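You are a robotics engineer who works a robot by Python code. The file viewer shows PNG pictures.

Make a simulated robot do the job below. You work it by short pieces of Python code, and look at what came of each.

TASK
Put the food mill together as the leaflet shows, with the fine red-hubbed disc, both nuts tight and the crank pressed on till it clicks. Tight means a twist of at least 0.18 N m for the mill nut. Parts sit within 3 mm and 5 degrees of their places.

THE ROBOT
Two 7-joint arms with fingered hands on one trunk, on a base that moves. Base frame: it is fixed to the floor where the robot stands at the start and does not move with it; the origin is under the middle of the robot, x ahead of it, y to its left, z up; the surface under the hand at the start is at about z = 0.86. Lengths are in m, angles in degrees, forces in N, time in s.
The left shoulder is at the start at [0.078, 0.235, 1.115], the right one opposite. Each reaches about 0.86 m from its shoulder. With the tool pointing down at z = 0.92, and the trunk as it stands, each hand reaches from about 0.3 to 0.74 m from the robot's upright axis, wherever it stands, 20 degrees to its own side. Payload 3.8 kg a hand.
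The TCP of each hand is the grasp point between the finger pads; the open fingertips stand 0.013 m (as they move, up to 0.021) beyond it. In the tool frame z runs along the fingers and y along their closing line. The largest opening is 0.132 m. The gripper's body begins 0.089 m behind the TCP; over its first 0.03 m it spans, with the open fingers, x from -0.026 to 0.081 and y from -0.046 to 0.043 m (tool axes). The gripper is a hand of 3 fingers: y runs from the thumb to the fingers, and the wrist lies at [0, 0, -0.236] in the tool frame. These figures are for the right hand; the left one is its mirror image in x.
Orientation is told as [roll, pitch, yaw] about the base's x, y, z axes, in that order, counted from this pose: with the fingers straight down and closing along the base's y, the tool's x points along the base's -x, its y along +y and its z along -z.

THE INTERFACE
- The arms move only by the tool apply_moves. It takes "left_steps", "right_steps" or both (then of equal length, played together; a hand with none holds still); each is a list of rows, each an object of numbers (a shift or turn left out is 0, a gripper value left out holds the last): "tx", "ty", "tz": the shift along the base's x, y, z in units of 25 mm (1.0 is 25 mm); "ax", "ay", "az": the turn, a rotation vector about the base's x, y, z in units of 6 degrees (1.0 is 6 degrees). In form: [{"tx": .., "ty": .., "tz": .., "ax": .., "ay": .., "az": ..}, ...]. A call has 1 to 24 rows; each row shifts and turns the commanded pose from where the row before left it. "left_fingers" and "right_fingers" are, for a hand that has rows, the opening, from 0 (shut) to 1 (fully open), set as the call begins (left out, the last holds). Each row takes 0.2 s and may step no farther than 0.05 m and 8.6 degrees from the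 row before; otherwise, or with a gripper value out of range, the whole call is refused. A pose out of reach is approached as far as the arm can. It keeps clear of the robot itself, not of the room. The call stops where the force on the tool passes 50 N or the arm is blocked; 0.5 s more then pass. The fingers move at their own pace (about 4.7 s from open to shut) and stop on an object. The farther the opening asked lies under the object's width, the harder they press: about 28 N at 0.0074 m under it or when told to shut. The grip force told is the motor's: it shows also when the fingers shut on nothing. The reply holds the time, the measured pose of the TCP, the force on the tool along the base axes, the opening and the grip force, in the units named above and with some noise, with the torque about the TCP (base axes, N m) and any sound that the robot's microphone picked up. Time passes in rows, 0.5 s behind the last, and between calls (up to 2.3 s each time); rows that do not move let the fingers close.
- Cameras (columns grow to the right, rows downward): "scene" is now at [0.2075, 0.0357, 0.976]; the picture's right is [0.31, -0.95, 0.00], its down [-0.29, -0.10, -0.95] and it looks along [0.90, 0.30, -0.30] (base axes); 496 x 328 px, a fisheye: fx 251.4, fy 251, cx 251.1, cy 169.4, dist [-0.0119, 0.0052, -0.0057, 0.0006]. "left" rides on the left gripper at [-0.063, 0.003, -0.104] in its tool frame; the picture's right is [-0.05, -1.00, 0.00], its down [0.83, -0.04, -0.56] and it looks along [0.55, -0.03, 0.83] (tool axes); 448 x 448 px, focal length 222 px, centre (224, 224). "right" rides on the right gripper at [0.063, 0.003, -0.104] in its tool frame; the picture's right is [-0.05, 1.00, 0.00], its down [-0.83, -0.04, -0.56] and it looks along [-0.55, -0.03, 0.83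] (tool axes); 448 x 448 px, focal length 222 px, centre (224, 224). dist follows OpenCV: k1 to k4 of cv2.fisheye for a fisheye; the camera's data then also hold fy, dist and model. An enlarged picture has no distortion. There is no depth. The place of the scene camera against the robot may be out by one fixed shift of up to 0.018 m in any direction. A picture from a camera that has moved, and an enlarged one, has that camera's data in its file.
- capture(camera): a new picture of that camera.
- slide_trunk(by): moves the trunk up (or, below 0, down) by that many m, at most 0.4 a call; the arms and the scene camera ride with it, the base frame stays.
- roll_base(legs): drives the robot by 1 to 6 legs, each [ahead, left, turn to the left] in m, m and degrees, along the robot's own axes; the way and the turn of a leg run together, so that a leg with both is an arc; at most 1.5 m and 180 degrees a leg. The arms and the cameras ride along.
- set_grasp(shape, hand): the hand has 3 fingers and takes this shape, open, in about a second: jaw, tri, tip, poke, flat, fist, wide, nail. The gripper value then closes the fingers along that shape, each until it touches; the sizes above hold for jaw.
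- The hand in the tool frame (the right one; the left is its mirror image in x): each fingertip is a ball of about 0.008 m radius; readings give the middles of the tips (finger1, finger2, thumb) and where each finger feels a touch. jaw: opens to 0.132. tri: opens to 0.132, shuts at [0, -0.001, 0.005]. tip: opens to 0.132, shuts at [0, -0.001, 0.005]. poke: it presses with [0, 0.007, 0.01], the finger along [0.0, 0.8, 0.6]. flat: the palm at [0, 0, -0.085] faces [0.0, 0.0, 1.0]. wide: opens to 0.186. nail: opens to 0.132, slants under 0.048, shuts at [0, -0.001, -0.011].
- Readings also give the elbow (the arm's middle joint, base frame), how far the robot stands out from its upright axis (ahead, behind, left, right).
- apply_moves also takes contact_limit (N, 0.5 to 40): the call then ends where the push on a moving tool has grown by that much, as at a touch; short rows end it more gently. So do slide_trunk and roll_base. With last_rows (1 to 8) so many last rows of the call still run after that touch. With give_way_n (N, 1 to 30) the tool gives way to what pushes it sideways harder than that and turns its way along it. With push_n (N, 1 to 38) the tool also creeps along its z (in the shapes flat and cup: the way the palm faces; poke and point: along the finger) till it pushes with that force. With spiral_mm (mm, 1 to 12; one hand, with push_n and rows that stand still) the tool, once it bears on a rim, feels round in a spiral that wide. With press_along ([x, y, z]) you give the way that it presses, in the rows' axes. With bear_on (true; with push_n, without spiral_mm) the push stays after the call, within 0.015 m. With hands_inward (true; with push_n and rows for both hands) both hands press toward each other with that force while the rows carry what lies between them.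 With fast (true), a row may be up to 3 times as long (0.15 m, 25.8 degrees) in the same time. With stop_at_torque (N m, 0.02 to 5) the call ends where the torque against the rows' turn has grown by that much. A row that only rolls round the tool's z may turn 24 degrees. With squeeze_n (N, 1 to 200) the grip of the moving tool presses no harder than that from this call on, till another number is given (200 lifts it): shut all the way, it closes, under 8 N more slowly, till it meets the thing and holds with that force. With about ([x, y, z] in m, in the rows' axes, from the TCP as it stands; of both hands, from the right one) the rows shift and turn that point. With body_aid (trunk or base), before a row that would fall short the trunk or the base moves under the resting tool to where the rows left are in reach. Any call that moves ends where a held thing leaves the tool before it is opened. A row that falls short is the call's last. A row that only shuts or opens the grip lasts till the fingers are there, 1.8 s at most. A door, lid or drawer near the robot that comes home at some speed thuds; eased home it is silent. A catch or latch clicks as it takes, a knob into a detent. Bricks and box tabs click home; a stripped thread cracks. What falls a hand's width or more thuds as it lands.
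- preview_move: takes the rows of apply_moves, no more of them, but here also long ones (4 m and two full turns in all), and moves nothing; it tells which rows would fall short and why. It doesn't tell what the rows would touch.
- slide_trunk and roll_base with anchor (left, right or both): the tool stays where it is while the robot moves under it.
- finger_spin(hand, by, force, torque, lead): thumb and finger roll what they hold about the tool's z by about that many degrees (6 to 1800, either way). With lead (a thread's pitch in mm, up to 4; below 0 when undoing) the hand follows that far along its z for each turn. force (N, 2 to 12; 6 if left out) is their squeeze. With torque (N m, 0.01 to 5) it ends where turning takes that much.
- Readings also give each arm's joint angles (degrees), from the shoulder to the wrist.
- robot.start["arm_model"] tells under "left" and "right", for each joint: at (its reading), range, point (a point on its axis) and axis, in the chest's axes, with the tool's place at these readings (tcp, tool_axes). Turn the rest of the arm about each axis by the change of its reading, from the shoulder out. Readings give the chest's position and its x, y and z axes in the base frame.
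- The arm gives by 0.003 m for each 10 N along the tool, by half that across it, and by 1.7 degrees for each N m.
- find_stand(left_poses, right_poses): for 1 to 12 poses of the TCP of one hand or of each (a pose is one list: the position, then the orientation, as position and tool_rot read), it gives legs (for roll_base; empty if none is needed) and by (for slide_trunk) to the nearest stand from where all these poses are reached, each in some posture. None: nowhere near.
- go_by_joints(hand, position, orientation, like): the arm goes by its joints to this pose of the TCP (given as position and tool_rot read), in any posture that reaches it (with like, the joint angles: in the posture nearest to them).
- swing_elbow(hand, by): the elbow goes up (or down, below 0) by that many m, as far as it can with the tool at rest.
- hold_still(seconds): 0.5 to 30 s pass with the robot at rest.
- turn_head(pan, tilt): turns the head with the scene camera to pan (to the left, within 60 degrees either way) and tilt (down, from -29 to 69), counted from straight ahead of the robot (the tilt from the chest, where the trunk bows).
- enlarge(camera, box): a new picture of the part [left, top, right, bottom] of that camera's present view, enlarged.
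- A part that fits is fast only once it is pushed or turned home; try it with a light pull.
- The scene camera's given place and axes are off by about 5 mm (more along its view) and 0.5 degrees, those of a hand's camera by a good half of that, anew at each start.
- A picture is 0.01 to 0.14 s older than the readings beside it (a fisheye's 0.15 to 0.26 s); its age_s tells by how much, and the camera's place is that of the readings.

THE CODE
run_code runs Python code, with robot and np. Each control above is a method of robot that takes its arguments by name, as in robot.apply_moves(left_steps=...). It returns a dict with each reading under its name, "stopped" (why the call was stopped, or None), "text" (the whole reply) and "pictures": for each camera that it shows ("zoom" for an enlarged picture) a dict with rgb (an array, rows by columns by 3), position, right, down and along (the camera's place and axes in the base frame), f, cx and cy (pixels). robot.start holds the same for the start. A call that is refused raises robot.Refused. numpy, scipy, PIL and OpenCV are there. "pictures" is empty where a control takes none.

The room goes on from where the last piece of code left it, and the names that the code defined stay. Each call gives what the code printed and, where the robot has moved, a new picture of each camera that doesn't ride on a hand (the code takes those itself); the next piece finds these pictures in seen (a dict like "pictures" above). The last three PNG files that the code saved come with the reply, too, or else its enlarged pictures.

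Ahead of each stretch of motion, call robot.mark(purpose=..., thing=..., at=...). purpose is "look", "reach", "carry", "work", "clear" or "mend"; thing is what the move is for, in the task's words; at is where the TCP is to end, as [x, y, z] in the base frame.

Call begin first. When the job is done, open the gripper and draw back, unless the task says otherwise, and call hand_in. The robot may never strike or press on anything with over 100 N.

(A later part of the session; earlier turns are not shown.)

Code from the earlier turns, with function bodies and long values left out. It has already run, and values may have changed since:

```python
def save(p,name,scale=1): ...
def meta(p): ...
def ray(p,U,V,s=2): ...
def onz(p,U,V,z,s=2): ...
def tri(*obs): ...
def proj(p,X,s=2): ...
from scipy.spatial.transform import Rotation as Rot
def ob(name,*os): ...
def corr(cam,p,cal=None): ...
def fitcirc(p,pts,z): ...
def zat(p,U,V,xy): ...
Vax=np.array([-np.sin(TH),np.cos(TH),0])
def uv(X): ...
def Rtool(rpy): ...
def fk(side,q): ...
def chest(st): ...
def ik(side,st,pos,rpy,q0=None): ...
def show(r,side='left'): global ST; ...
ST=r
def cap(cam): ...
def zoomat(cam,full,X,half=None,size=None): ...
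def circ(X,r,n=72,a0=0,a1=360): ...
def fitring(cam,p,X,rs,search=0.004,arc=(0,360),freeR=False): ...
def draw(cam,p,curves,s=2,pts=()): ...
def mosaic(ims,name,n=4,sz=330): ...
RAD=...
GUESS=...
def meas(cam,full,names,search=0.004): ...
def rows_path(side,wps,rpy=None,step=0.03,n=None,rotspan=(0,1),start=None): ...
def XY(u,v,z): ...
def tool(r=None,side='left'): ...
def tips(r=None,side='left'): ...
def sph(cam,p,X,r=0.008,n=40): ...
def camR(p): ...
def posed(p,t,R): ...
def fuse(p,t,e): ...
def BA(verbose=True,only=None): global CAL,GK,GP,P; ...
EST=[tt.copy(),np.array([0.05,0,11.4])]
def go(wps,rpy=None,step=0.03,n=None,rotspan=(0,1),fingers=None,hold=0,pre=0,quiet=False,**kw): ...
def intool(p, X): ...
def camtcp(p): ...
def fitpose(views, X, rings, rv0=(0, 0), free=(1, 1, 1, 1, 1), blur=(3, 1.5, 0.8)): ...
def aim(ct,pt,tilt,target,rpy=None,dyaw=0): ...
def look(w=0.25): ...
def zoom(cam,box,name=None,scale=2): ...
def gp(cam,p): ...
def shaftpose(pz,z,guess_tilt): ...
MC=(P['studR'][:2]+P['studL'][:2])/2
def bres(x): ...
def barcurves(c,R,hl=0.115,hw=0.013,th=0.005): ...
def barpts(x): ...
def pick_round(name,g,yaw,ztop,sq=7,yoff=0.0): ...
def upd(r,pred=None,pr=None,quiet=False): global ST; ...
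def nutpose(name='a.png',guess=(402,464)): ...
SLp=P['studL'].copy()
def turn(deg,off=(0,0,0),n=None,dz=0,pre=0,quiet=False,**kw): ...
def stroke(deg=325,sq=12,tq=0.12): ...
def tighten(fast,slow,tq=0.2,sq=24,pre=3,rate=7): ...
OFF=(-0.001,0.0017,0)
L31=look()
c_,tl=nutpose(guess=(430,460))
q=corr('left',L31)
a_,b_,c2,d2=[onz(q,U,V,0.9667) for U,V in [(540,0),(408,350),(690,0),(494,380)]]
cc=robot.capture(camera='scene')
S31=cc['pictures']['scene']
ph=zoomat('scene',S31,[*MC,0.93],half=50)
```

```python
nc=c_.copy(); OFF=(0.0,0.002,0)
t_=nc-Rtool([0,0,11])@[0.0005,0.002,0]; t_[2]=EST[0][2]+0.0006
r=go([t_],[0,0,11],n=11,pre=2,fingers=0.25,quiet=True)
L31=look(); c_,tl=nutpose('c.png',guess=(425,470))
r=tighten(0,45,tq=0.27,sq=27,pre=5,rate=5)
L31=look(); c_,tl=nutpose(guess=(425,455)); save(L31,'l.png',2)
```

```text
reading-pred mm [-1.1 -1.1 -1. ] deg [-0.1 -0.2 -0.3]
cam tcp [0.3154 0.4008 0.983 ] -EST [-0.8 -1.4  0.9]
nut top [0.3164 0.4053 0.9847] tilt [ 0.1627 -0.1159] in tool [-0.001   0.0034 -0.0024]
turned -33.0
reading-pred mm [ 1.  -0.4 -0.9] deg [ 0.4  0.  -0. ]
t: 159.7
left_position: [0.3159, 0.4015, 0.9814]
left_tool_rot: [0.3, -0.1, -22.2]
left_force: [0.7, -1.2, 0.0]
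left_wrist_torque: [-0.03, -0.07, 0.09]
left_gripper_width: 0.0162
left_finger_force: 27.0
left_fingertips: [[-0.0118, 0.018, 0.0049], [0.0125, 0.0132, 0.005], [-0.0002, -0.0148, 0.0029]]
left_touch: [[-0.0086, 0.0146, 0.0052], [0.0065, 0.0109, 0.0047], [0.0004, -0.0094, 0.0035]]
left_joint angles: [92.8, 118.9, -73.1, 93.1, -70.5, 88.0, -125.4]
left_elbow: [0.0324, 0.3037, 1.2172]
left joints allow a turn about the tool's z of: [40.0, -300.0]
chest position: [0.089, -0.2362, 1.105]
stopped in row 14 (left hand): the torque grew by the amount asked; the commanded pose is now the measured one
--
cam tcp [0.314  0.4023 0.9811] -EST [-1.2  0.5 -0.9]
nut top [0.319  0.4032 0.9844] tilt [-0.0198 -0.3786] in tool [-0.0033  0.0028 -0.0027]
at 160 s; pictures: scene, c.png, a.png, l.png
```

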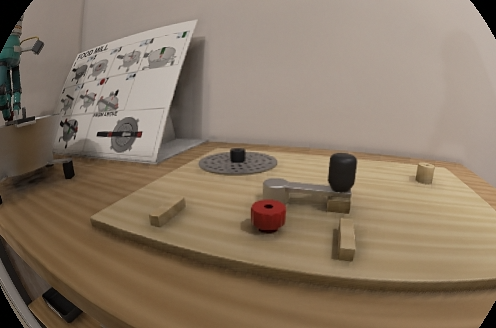

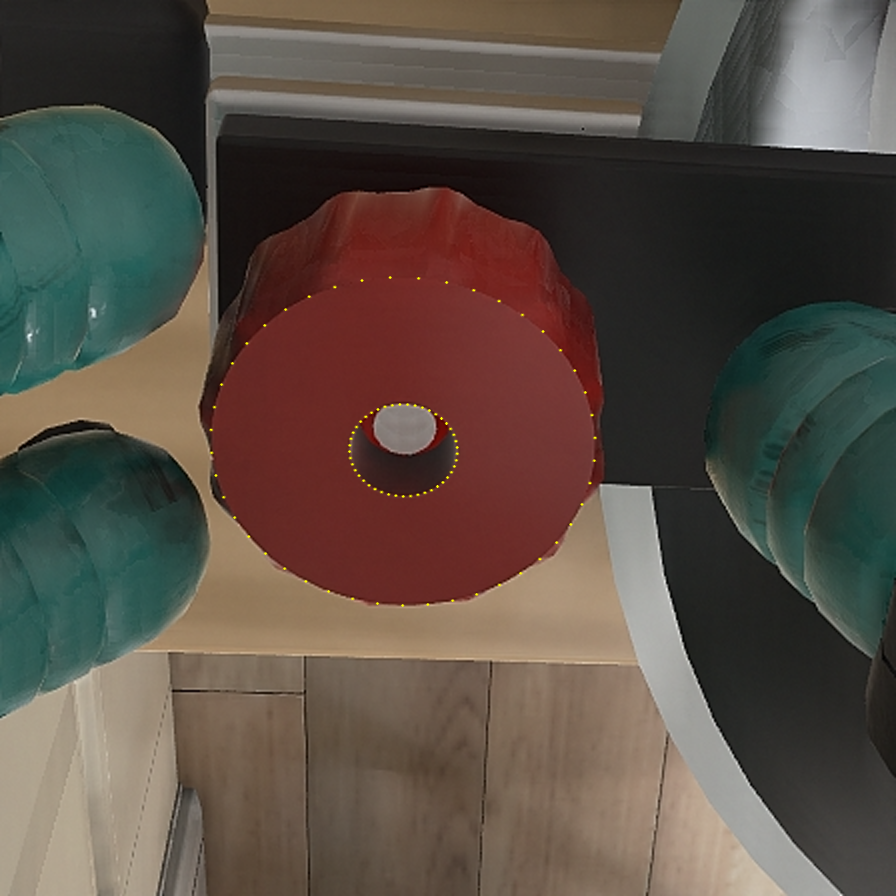

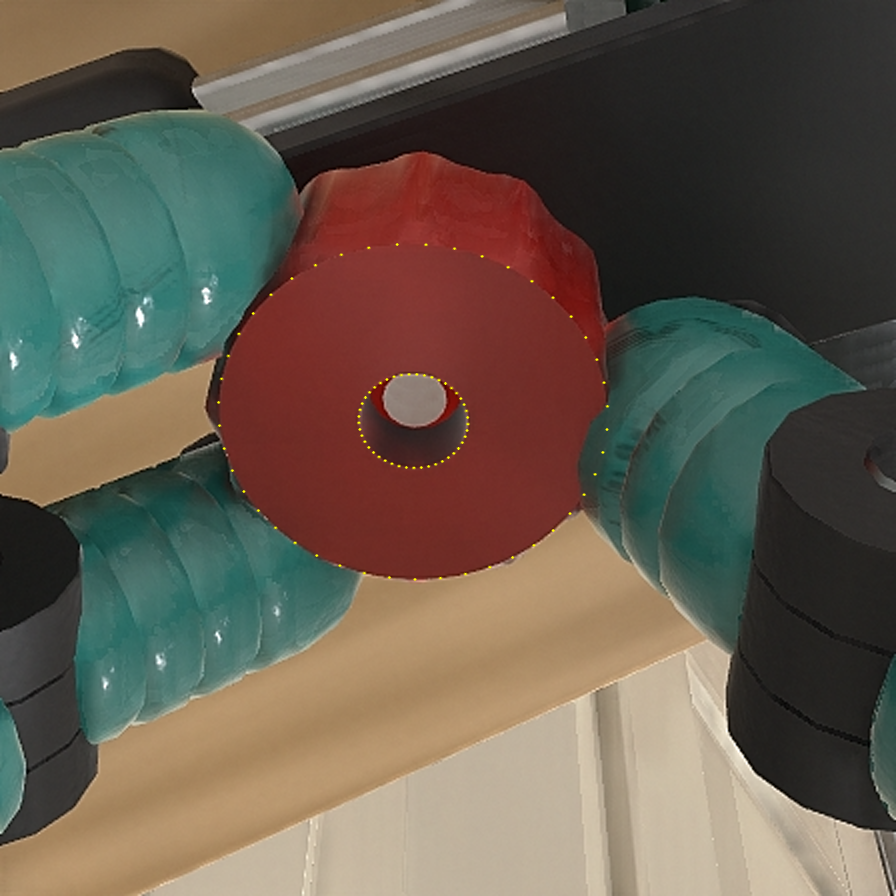

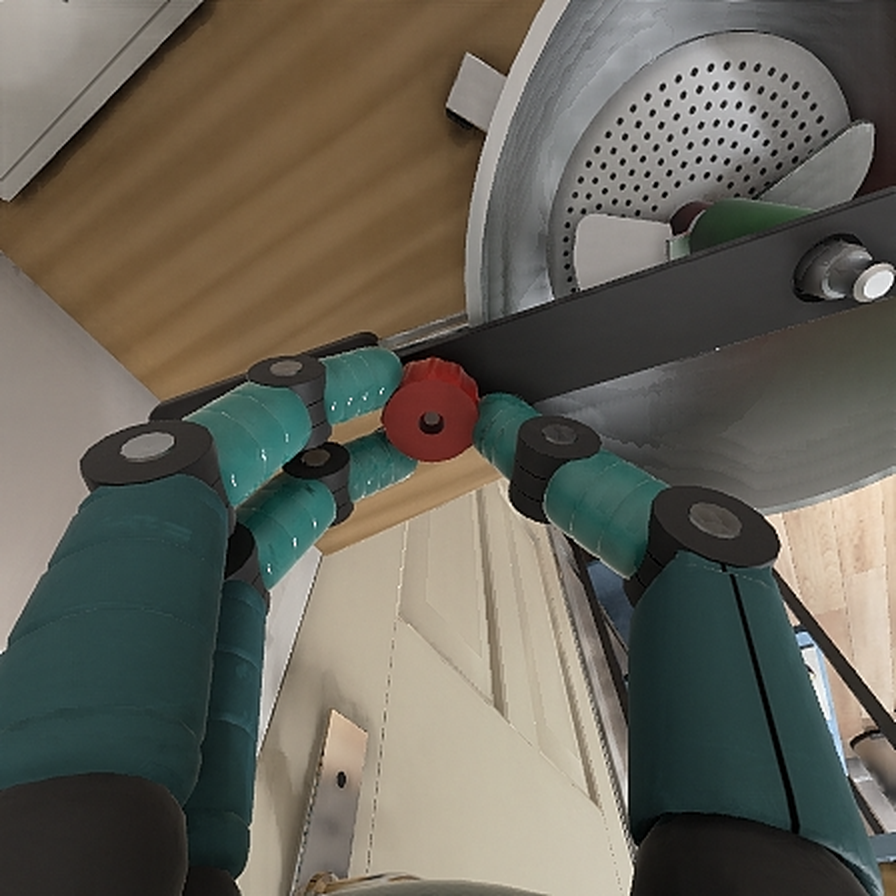

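```python
sm=onz(corr('left',L31),877,283,0.9829); print(sm,np.degrees(np.arctan2(*(c_-sm)[[1,0]])))
NL=c_.copy()
up=np.array([sm[0]+0.005,sm[1]-0.01,1.025])
robot.mark(purpose='clear',thing='first nut',at=up.tolist())
r=go([EST[0]+[0,0,0.028],up],[0,0,11.3],n=8,pre=2,fingers=0.29,rotspan=(0.15,1),quiet=True)
L32=look(); save(L32,'l.png',2)
RAD.update(nutL=[0.0034,0.0121],shaftM3=[0.0028],studR3=[0.002]); GUESS.update(nutL=NL,shaftM3=sm,studR3=np.r_[2*sm[:2]-NL[:2],0.982])
o1,i1=meas('left',L32,['nutL','shaftM3','studR3']); mosaic(i1,'c.png')
S32=cap('scene'); ph=zoom('scene',[0,90,100,215],'b.png')
```

```text
[0.3194 0.3014 0.9829] 90.19653484422368
reading-pred mm [-1.2 -0.6 -0.6] deg [0. 0. 0.]
cam tcp [0.3224 0.2904 1.026 ] -EST [-1.6 -0.8  1.2]
left nutL [0.3187 0.4048 0.9844] [-0.3  1.6] [0.0034 0.0121]
left shaftM3 [0.3189 0.3019 0.9829] [-0.5  0.6] [0.0028]
left studR3 [0.3183 0.1998 0.982 ] [-1.4  0.3] [0.002]
at 163 s; pictures: scene, l.png, c.png, b.png
```

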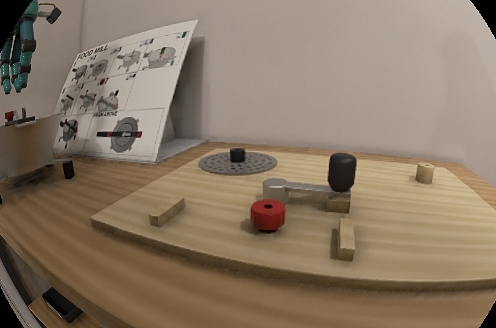

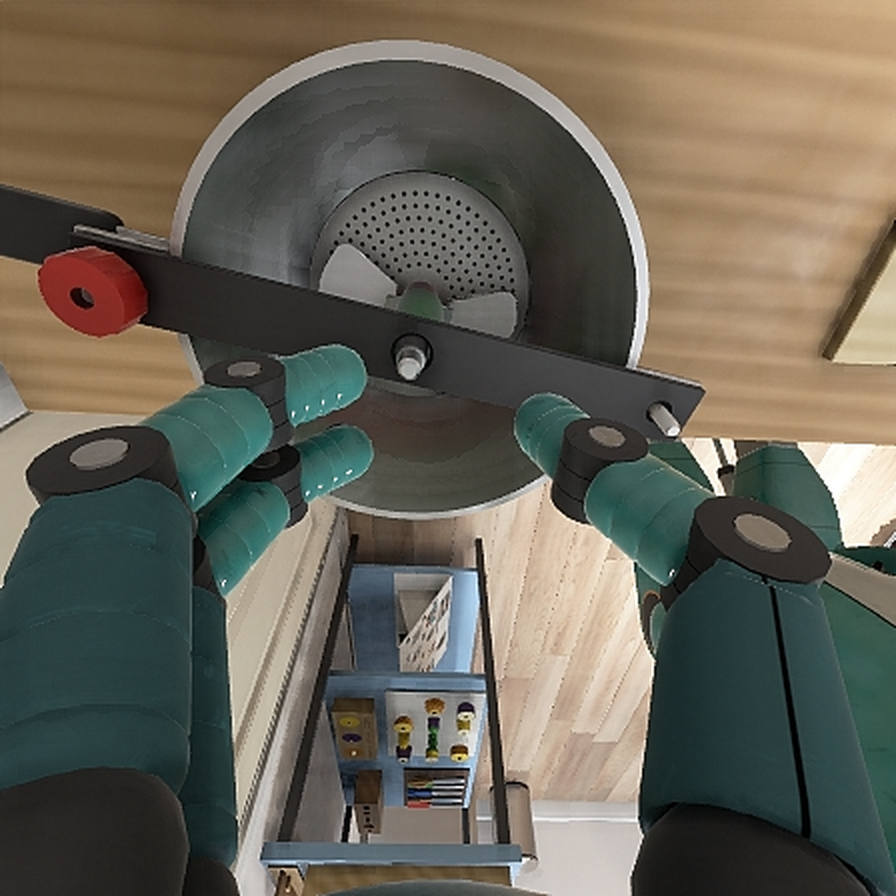

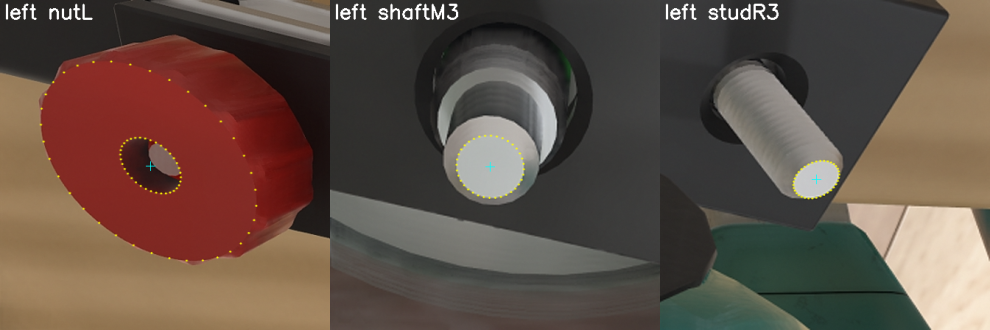

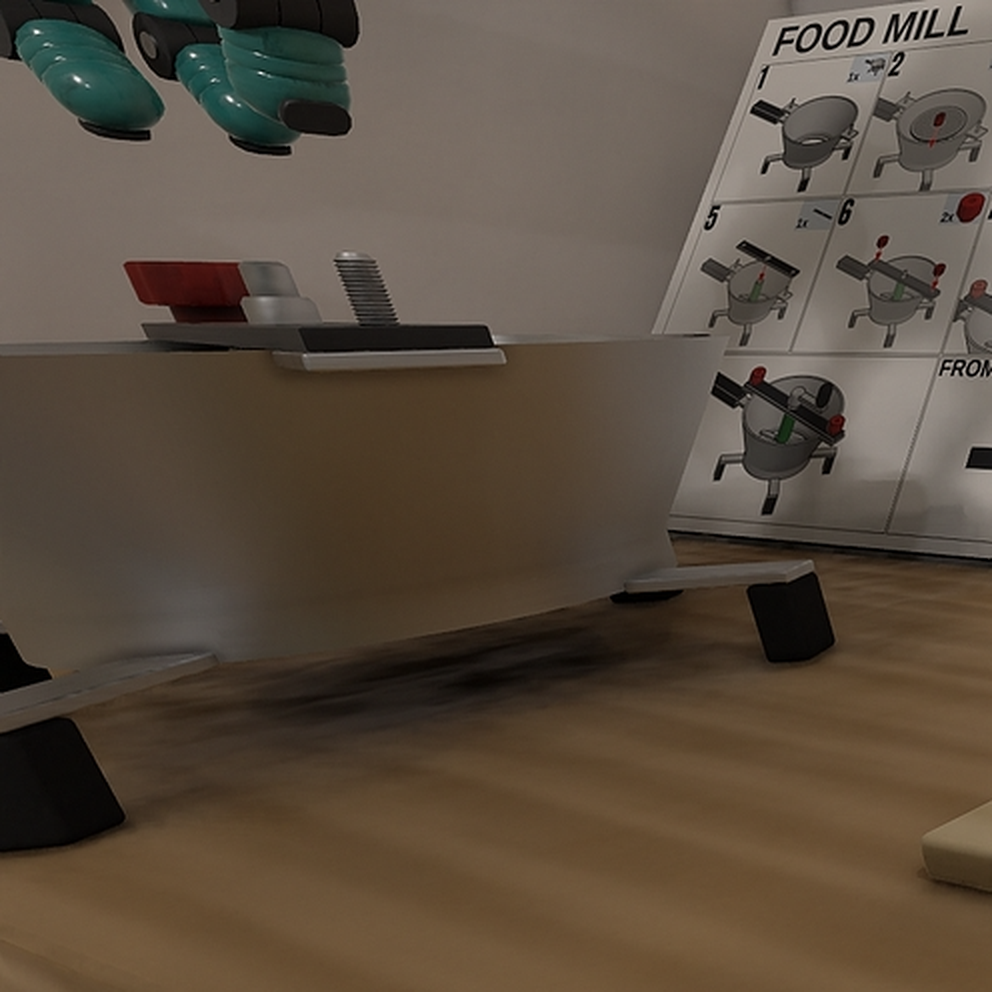

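```python
SR3=np.array([0.3183,0.1998,0.982]); GUESS['studR3']=SR3; GUESS['shaftM3']=np.array([0.3189,0.3019,0.9829])
N2=P['nut2'].copy(); print(N2)
robot.mark(purpose='reach',thing='second nut',at=[float(N2[0]),float(N2[1]),0.8875])
o_=-Rtool([0,0,140])@[0,0.003,0]
r=go([XY(0.38,0.05,1.015),N2+o_+0.025*Vax+[0,0,0.068],N2+o_+[0,0,0.036]],[0,0,140],n=21,quiet=True)
L33=look(); save(L33,'l.png',2); o1,i1=meas('left',L33,['nut2','crankhub']); mosaic(i1,'c.png')
```

```text
[ 0.4087 -0.0906  0.8894]
reading-pred mm [ 0.3 -1.2  0.6] deg [ 0.2  0.1 -0.3]
cam tcp [ 0.4144 -0.089   0.9253] -EST [ 3.7 -0.2 -0.3]
left nut2 [ 0.4082 -0.0898  0.8894] [-0.4  0.9] [0.0031 0.0122]
left crankhub [ 0.4579 -0.0708  0.8887] [-0.5  3.9] [0.0111]
at 168 s; pictures: scene, l.png, c.png
```

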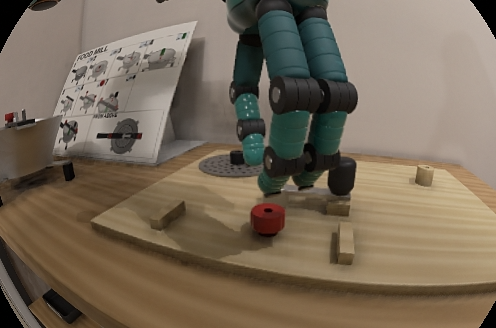

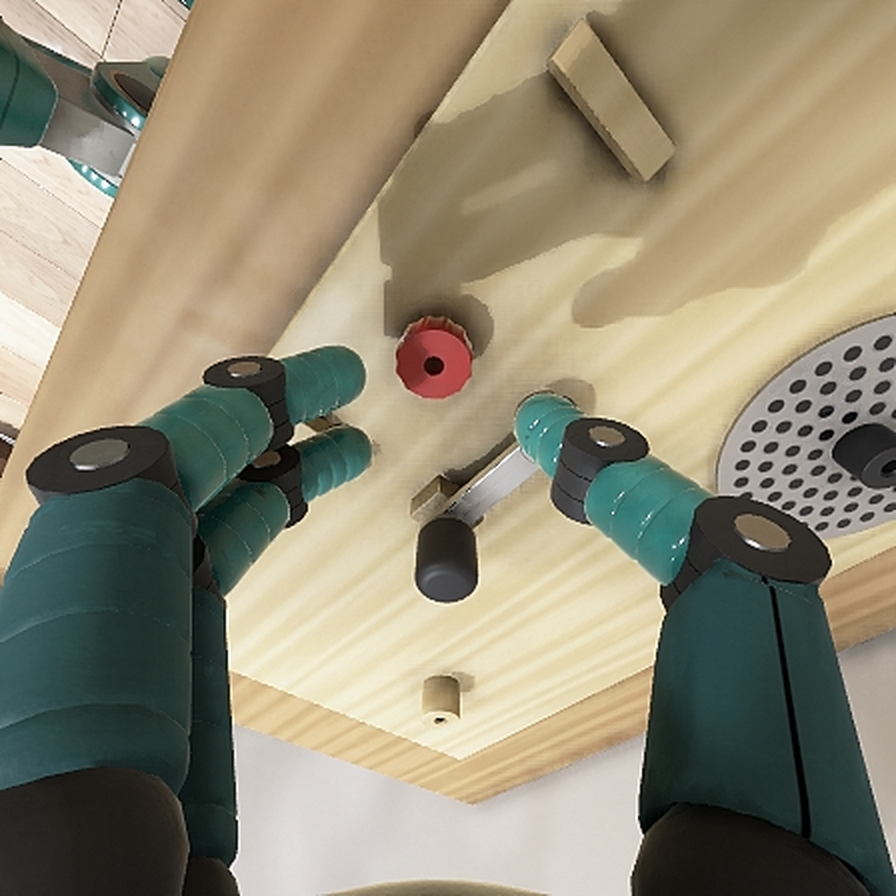

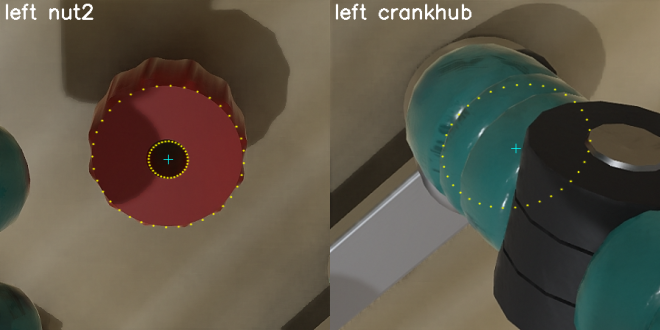

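```python
print(ST['chest position'],ST['robot x, y, heading'])
L34,pz=pick_round('nut2',np.array([0.4082,-0.0898,0.8874])+o_,140,0.8894,yoff=0.003)
c_,tl=nutpose('c.png')
```

```text
[0.0877, -0.2355, 1.109] [0.0547, -0.2415, 11.3]
reading-pred mm [-1.4 -0.8  0.4] deg [ 0.1  0.  -0.3]
cam tcp [ 0.4119 -0.0894  0.8868] -EST [ 2.3 -1.6 -0.8]
left nut2 [ 0.4083 -0.0901  0.8894] [-0.4  0.6] [0.0032 0.0122]
in tool [-0.0003  0.0027 -0.002 ] [-0.9, -0.2, 0.0]
reading-pred mm [-0.5 -0.4  0.5] deg [ 0.   0.  -0.1]
t: 171.4
left_position: [0.4097, -0.0882, 0.8878]
left_tool_rot: [0.1, 0.0, 139.7]
left_force: [0.4, 0.7, 0.5]
left_mean force: [-0.05, 0.12, 0.17]
left_wrist_torque: [-0.03, 0.03, 0.01]
left_gripper_width: 0.0189
left_finger_force: 7.0
left_fingertips: [[-0.0122, 0.018, 0.0049], [0.0113, 0.0194, 0.0044], [-0.0001, -0.0163, 0.0041]]
left_touch: [[-0.0068, 0.0133, 0.0052], [0.0075, 0.0145, 0.0048], [0.0008, -0.0089, 0.0046]]
left_joint angles: [106.8, 56.0, -74.7, 125.9, -87.0, 86.2, 131.9]
left_elbow: [0.34, 0.2032, 1.1416]
left joints allow a turn about the tool's z of: [300.0, -40.0]
chest position: [0.0877, -0.2355, 1.109]
--
cam tcp [ 0.4116 -0.0871  0.8872] -EST [ 1.6  0.8 -0.3]
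nut top [ 0.4082 -0.0908  0.8901] tilt [1.6676 0.5005] in tool [ 0.0003  0.0038 -0.0027]
at 171 s; pictures: scene, a.png, b.png, c.png
```

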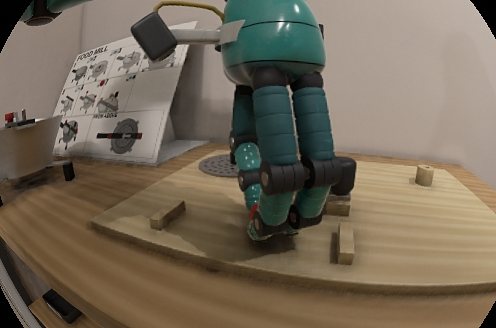

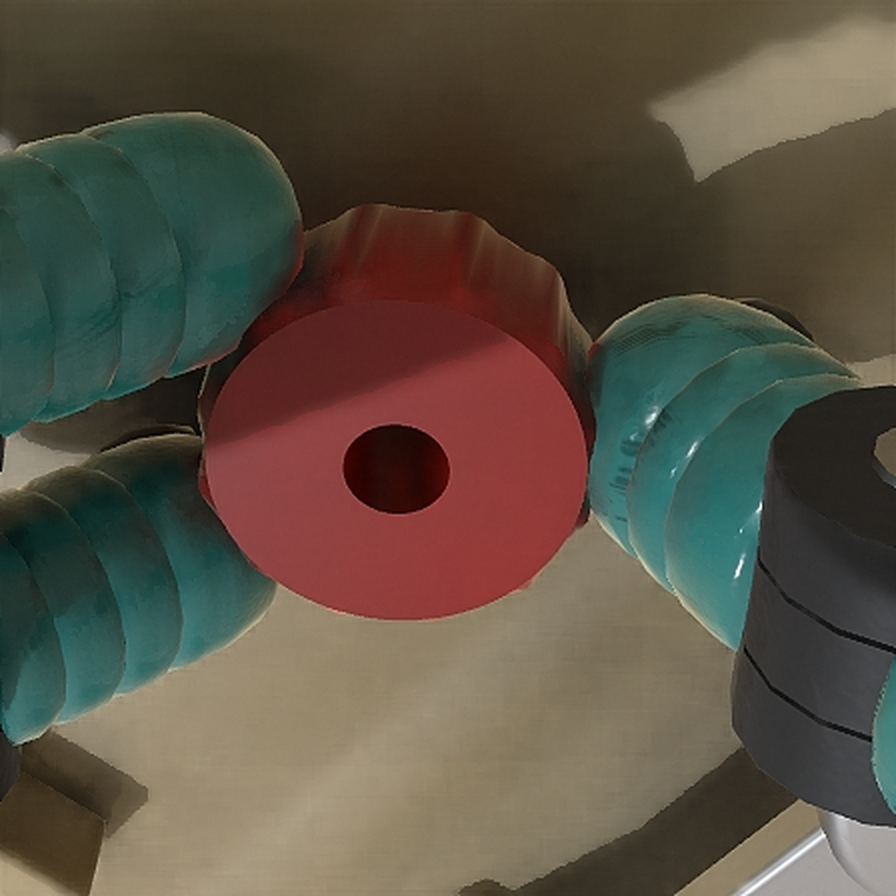

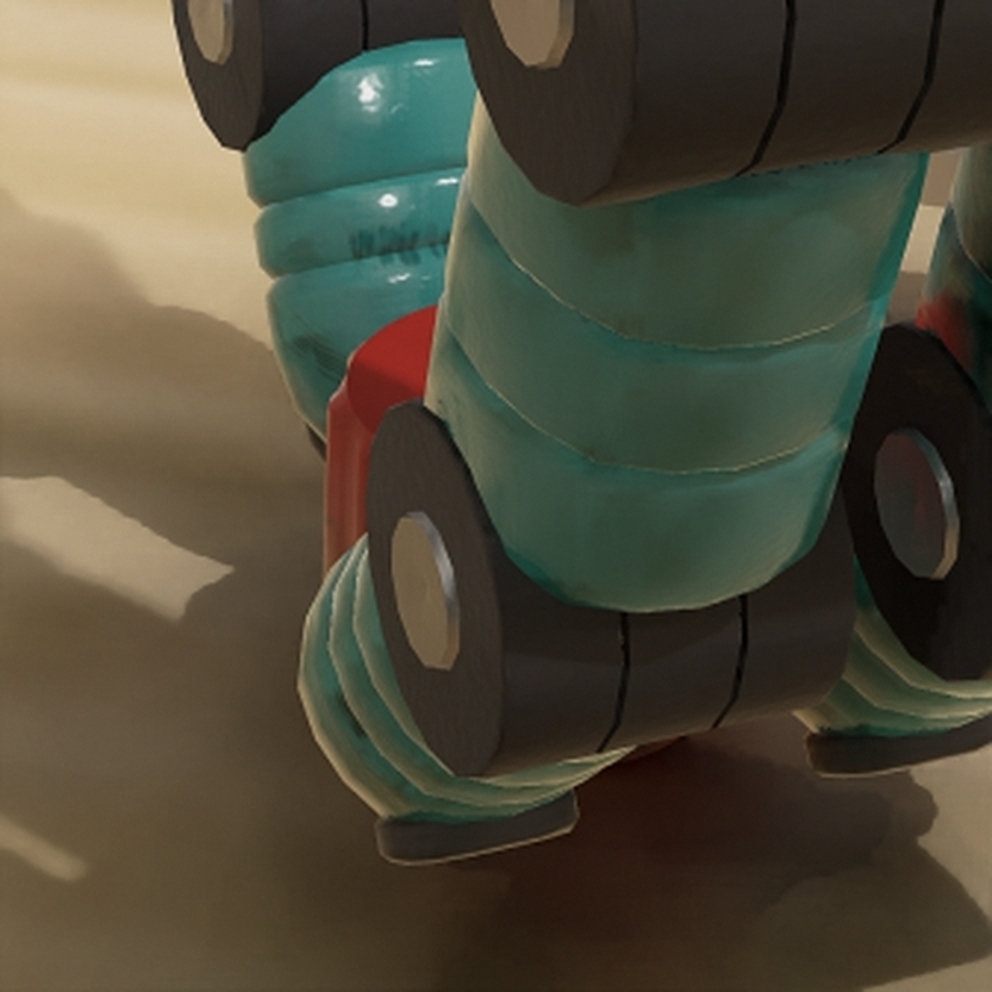

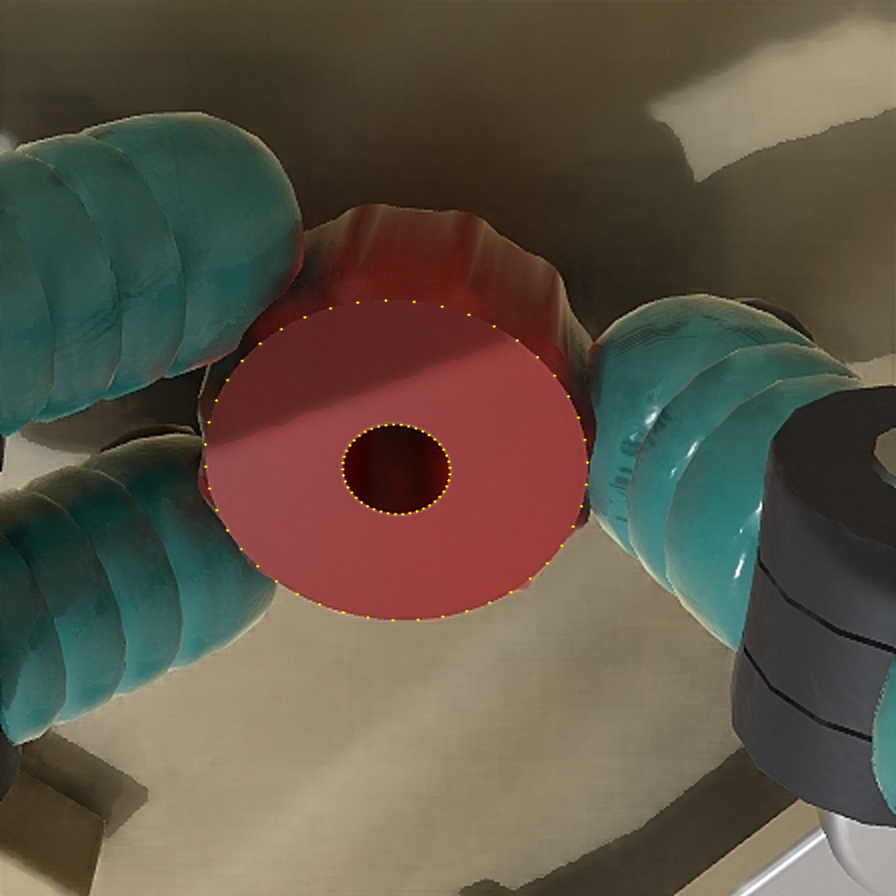

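```python
tgt=SR3+[0,0,0.043]-Rtool([0,0,205])@[0.0003,0.0036,0]
robot.mark(purpose='carry',thing='second nut',at=(tgt-[0,0,0.039]).tolist())
wps=[EST[0]+[0,0,0.035],XY(0.375,-0.03,1.005),XY(0.36,0.07,1.028),tgt]
pv=robot.preview_move(left_steps=rows_path('left',wps,[0,0,205],n=18,rotspan=(0.25,1),start=EST)); print(pv['text'])
assert pv['text'].startswith('every row is in reach')
r=go(wps,[0,0,205],n=18,rotspan=(0.25,1),hold=2)
L35=look(); c_,tl=nutpose()
o1,i1=meas('left',L35,['studR3','shaftM3']); mosaic(i1+[np.asarray(L35['rgb'])],'c.png',sz=448)
S35=cap('scene'); ph=zoomat('scene',S35,SR3+[0,0,0.02],half=22); save(ph,'b.png',2)
```

```text
every row is in reach
left fingertips at the last pose, as now bent (base frame): [[0.313, 0.182, 1.02], [0.335, 0.192, 1.02], [0.309, 0.218, 1.021]]
reading-pred mm [0.1 1.2 0. ] deg [-0.4  0.1  0.5]
t: 175.8
left_position: [0.3166, 0.2041, 1.025]
left_tool_rot: [-0.4, 0.1, -154.5]
left_force: [-0.9, -0.8, 0.2]
left_mean force: [-0.33, -0.08, 0.01]
left_wrist_torque: [0.02, 0.04, 0.01]
left_gripper_width: 0.0182
left_finger_force: 6.9
left_fingertips: [[-0.0122, 0.018, 0.0049], [0.0113, 0.0194, 0.0044], [-0.0001, -0.0163, 0.0041]]
left_touch: [[-0.0068, 0.0142, 0.0053], [0.0065, 0.0137, 0.0049], [0.001, -0.0095, 0.0043]]
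left_joint angles: [106.3, 116.6, -64.2, 125.4, -64.5, 96.4, 141.1]
left_elbow: [0.0388, 0.3071, 1.2151]
left joints allow a turn about the tool's z of: [310.0, -30.0]
chest position: [0.0887, -0.2361, 1.1058]
--
cam tcp [0.3183 0.2048 1.0259] -EST [1.8 1.4 0.9]
nut top [0.3186 0.2008 1.0278] tilt [-0.4245  1.6082] in tool [ 0.0002  0.0032 -0.0026]
left studR3 [0.3176 0.1985 0.982 ] [-0.7 -1.3] [0.002]
left shaftM3 [0.3164 0.2982 0.9829] [-2.5 -3.7] [0.0028]
at 176 s; pictures: scene, a.png, c.png, b.png
```

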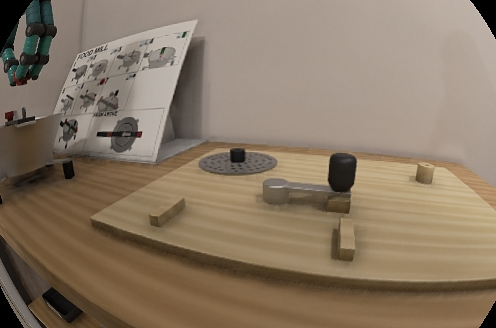

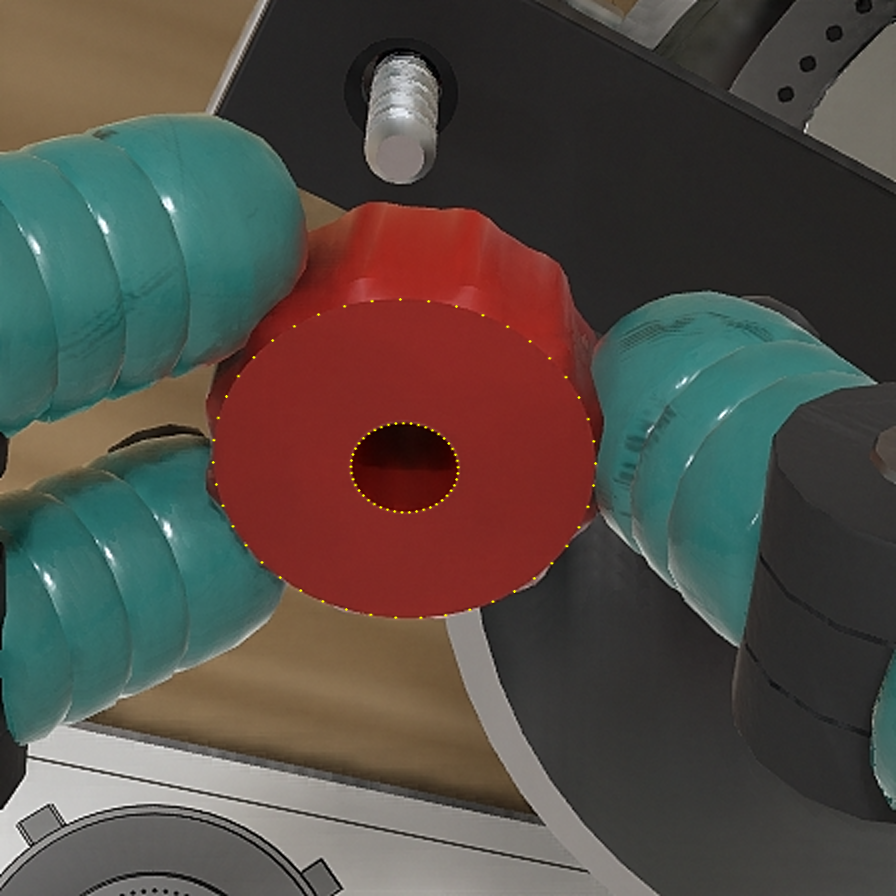

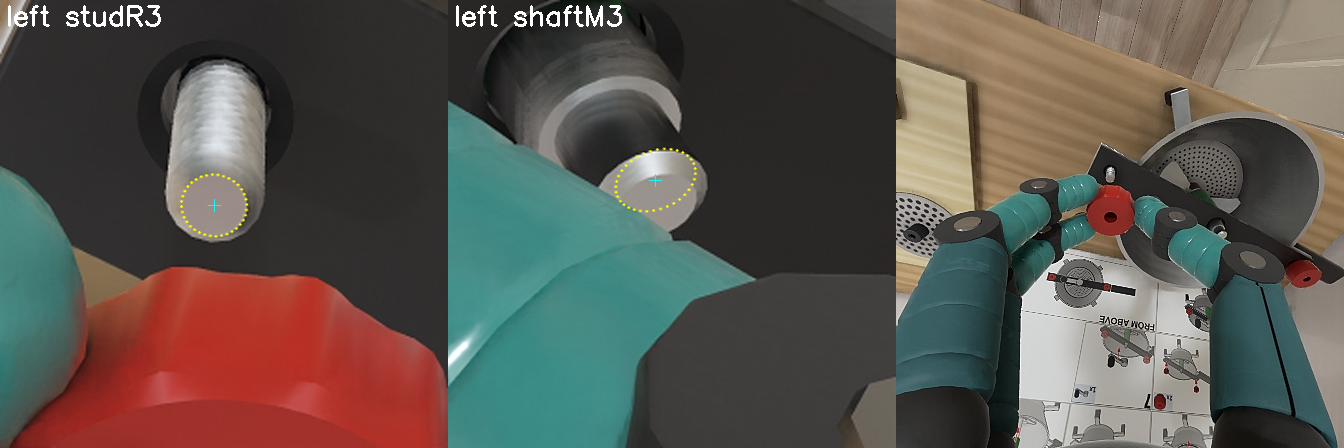

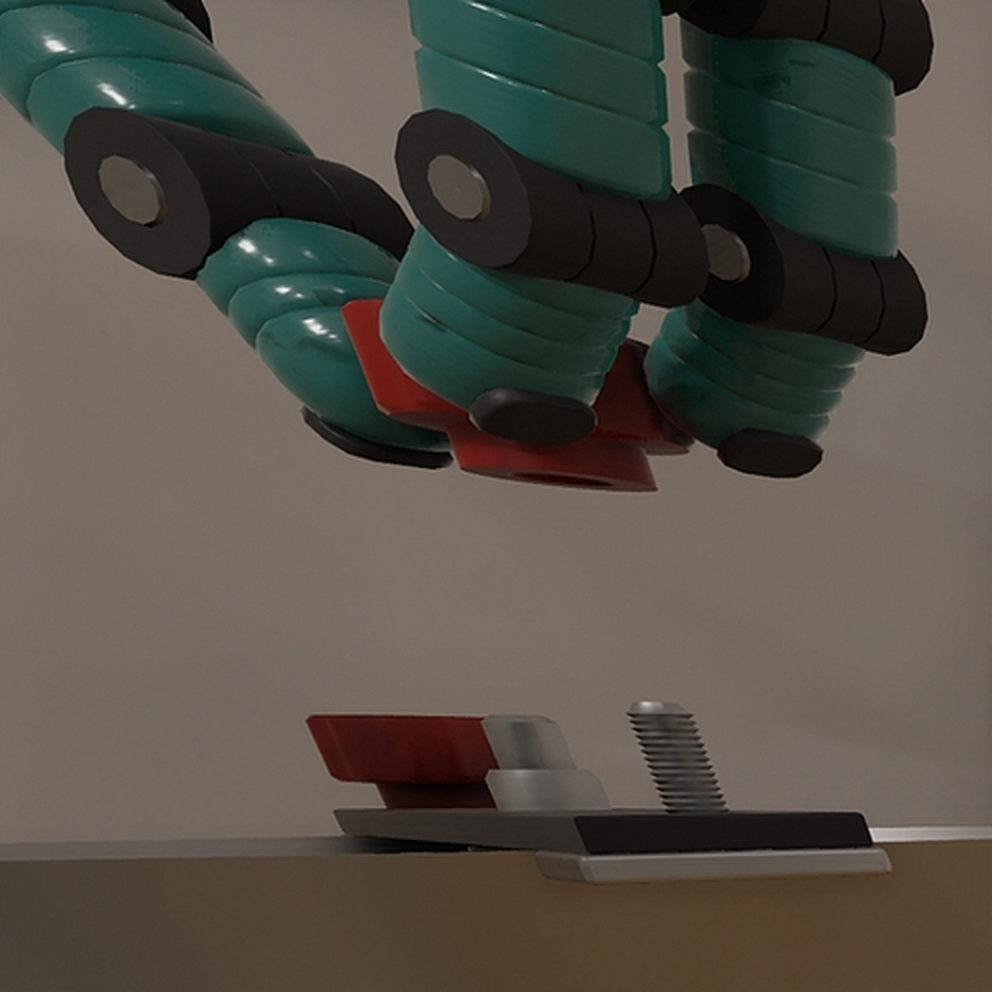

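```python
st=np.array([0.3176,0.1985,0.982]); q=corr('scene',ph); print(zat(q,559,480,c_[:2]),zat(q,654,702,st[:2]))
d=st-c_; d[2]=0; d[0]+=0.0002
r=go([EST[0]+d+[0,0,-0.012],EST[0]+d+[0,0,-0.042]],[0,0,205],n=13,rotspan=(0,0.3),contact_limit=2)
S31=cap('scene'); ph=zoomat('scene',S31,SR3+[0,0,0.0],half=18); save(ph,'b.png',2)
L31=look(); c_,tl=nutpose()
```

```text
(np.float64(1.0105), 0.0001) (np.float64(0.9818), -0.0012)
reading-pred mm [0.9 0.6 1.7] deg [ 0.2  0.2 -0.1]
t: 179.0
left_position: [0.3171, 0.202, 0.9849]
left_tool_rot: [0.2, 0.2, -155.1]
left_force: [-0.7, -0.8, 0.7]
left_wrist_torque: [0.06, -0.01, 0.01]
left_gripper_width: 0.0181
left_finger_force: 7.1
left_fingertips: [[-0.0122, 0.0174, 0.0047], [0.0122, 0.0181, 0.0052], [-0.0001, -0.0163, 0.0041]]
left_touch: [[-0.0075, 0.0133, 0.0047], [0.0072, 0.014, 0.0051], [0.0018, -0.0102, 0.0036]]
left_joint angles: [101.8, 117.9, -67.5, 129.0, -67.9, 88.6, 140.4]
left_elbow: [0.0371, 0.305, 1.2149]
left joints allow a turn about the tool's z of: [310.0, -30.0]
chest position: [0.0887, -0.2362, 1.1058]
stopped in row 13 (left hand): the force on the tool changed by as much as was asked; the commanded pose now lies on the row's line, as far along as the tool got
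--
cam tcp [0.3188 0.203  0.9862] -EST [2.3 1.4 2.4]
nut top [0.3185 0.1992 0.9872] tilt [-0.0038  0.3722] in tool [ 0.0002  0.0031 -0.0028]
at 179 s; pictures: scene, b.png, a.png
```

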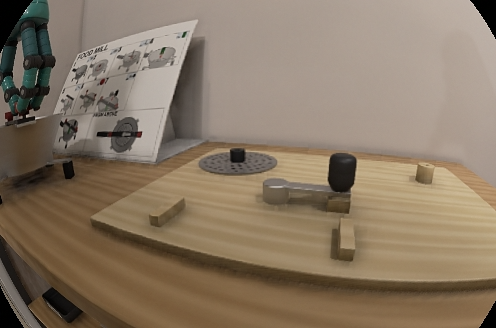

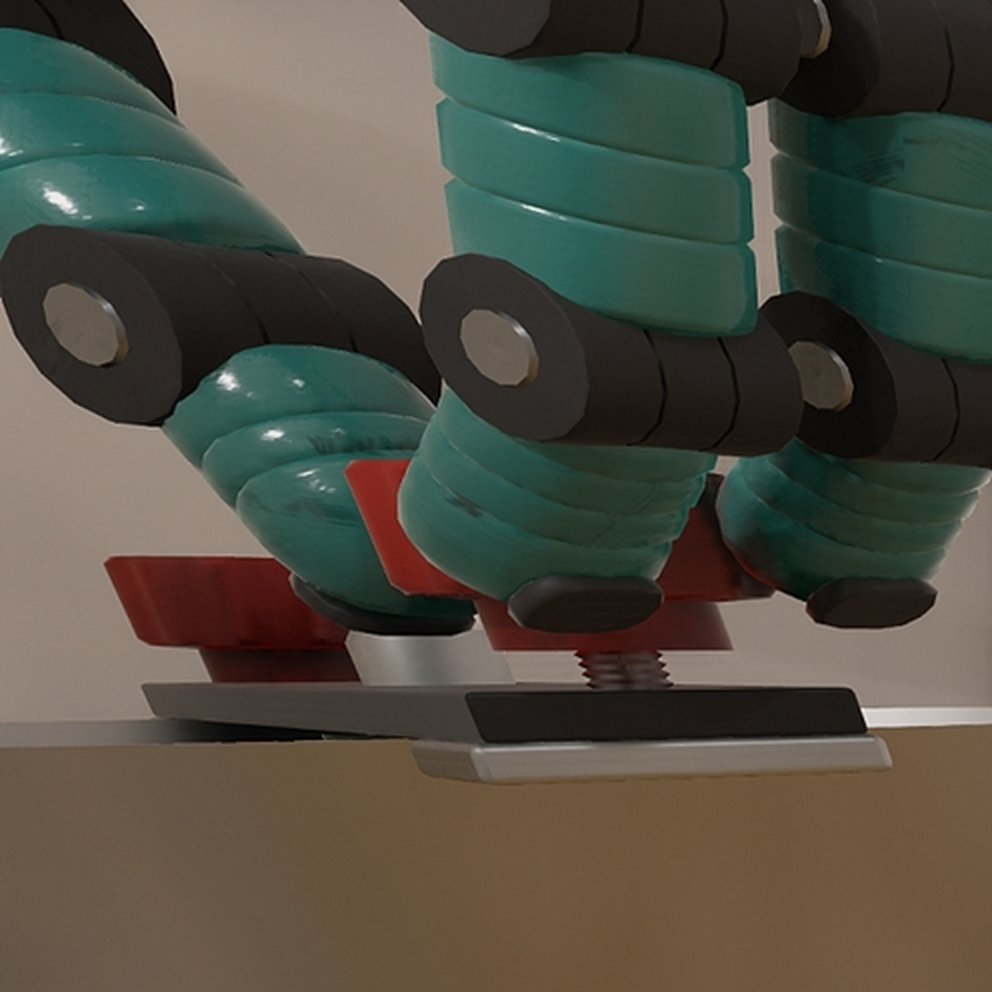

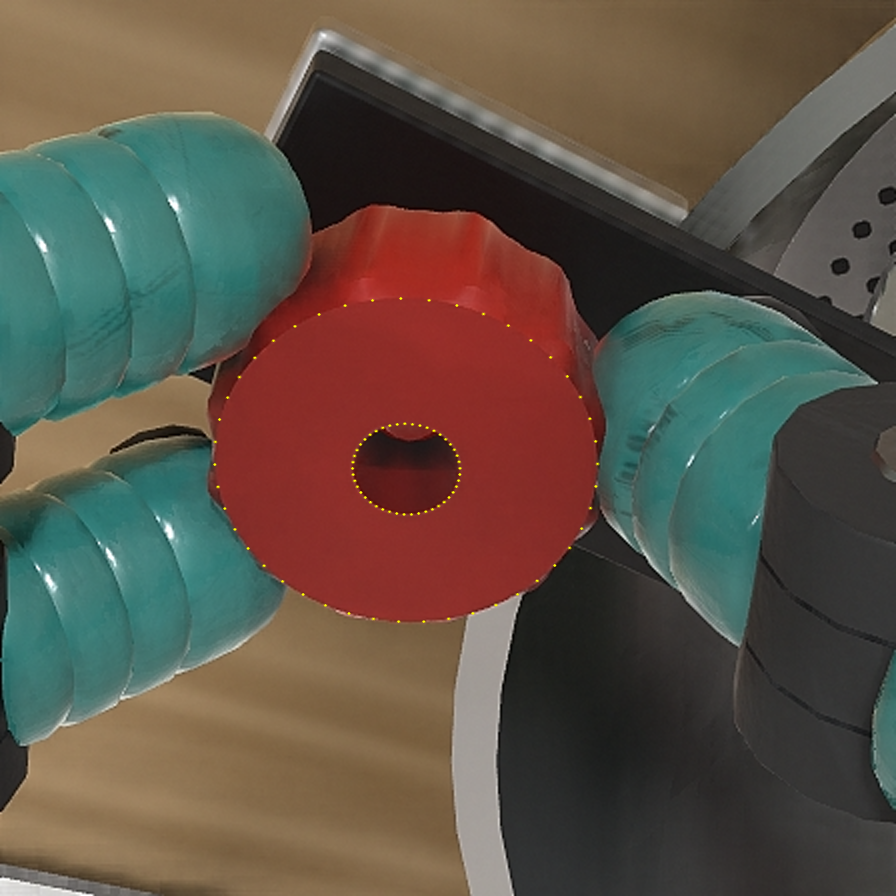

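```python
EST[0][2]=0.9853
robot.mark(purpose='work',thing='second nut',at=(EST[0]-[0,0,0.001]).tolist())
OFF=(0.0002,0.0031,0)
r=turn(-298,OFF,push_n=2,stop_at_torque=0.2,quiet=True); TOT=298
L31=look(); c_,tl=nutpose('c.png')
if not r['stopped']:
    t_=EST[0]+[0.0355,0.004,0]
    robot.mark(purpose='mend',thing='food mill',at=t_.tolist())
    r=go([t_],n=7,contact_limit=8)
L31=look(); c_,tl=nutpose(); save(L31,'l.png',2)
S31=cap('scene'); ph=zoom('scene',[0,75,100,205],'b.png')
```

```text
turned -298 F [0.7, -0.1, 2.5] T [-0.01, -0.02, 0.02] w 0.0184 grip 5.4 j7 -157.2 t 182.6
reading-pred mm [-2.4 -0.8 -0.6] deg [ 0.2 -0.3  0.3]
cam tcp [0.3148 0.2011 0.9848] -EST [ 0.1  2.2 -0.3]
nut top [0.3183 0.1992 0.9881] tilt [0.3657 0.1801] in tool [-0.0001  0.0037 -0.003 ]
reading-pred mm [-0.4 -1.7  0.2] deg [-0.  -0.1  0.1]
t: 184.8
left_position: [0.3498, 0.2018, 0.9852]
left_tool_rot: [0.2, -0.2, -92.8]
left_force: [-1.7, 0.6, 0.4]
left_wrist_torque: [0.01, 0.02, 0.02]
left_gripper_width: 0.0182
left_finger_force: 5.4
left_fingertips: [[-0.0117, 0.018, 0.0056], [0.0121, 0.0179, 0.0052], [0.0, -0.0173, 0.0045]]
left_touch: [[-0.0074, 0.0127, 0.0052], [0.0069, 0.0136, 0.004], [0.0009, -0.01, 0.0041]]
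left_joint angles: [94.6, 111.3, -59.8, 123.3, -69.3, 89.9, -156.1]
left_elbow: [0.0713, 0.3117, 1.2093]
left joints allow a turn about the tool's z of: [10.0, -320.0]
chest position: [0.0886, -0.2362, 1.1058]
--
cam tcp [0.35   0.2057 0.9857] -EST [-0.   2.8  0.6]
nut top [0.3529 0.203  0.9879] tilt [ 0.3195 -0.0835] in tool [-0.0004  0.0029 -0.0027]
at 185 s; pictures: scene, a.png, l.png, b.png
```

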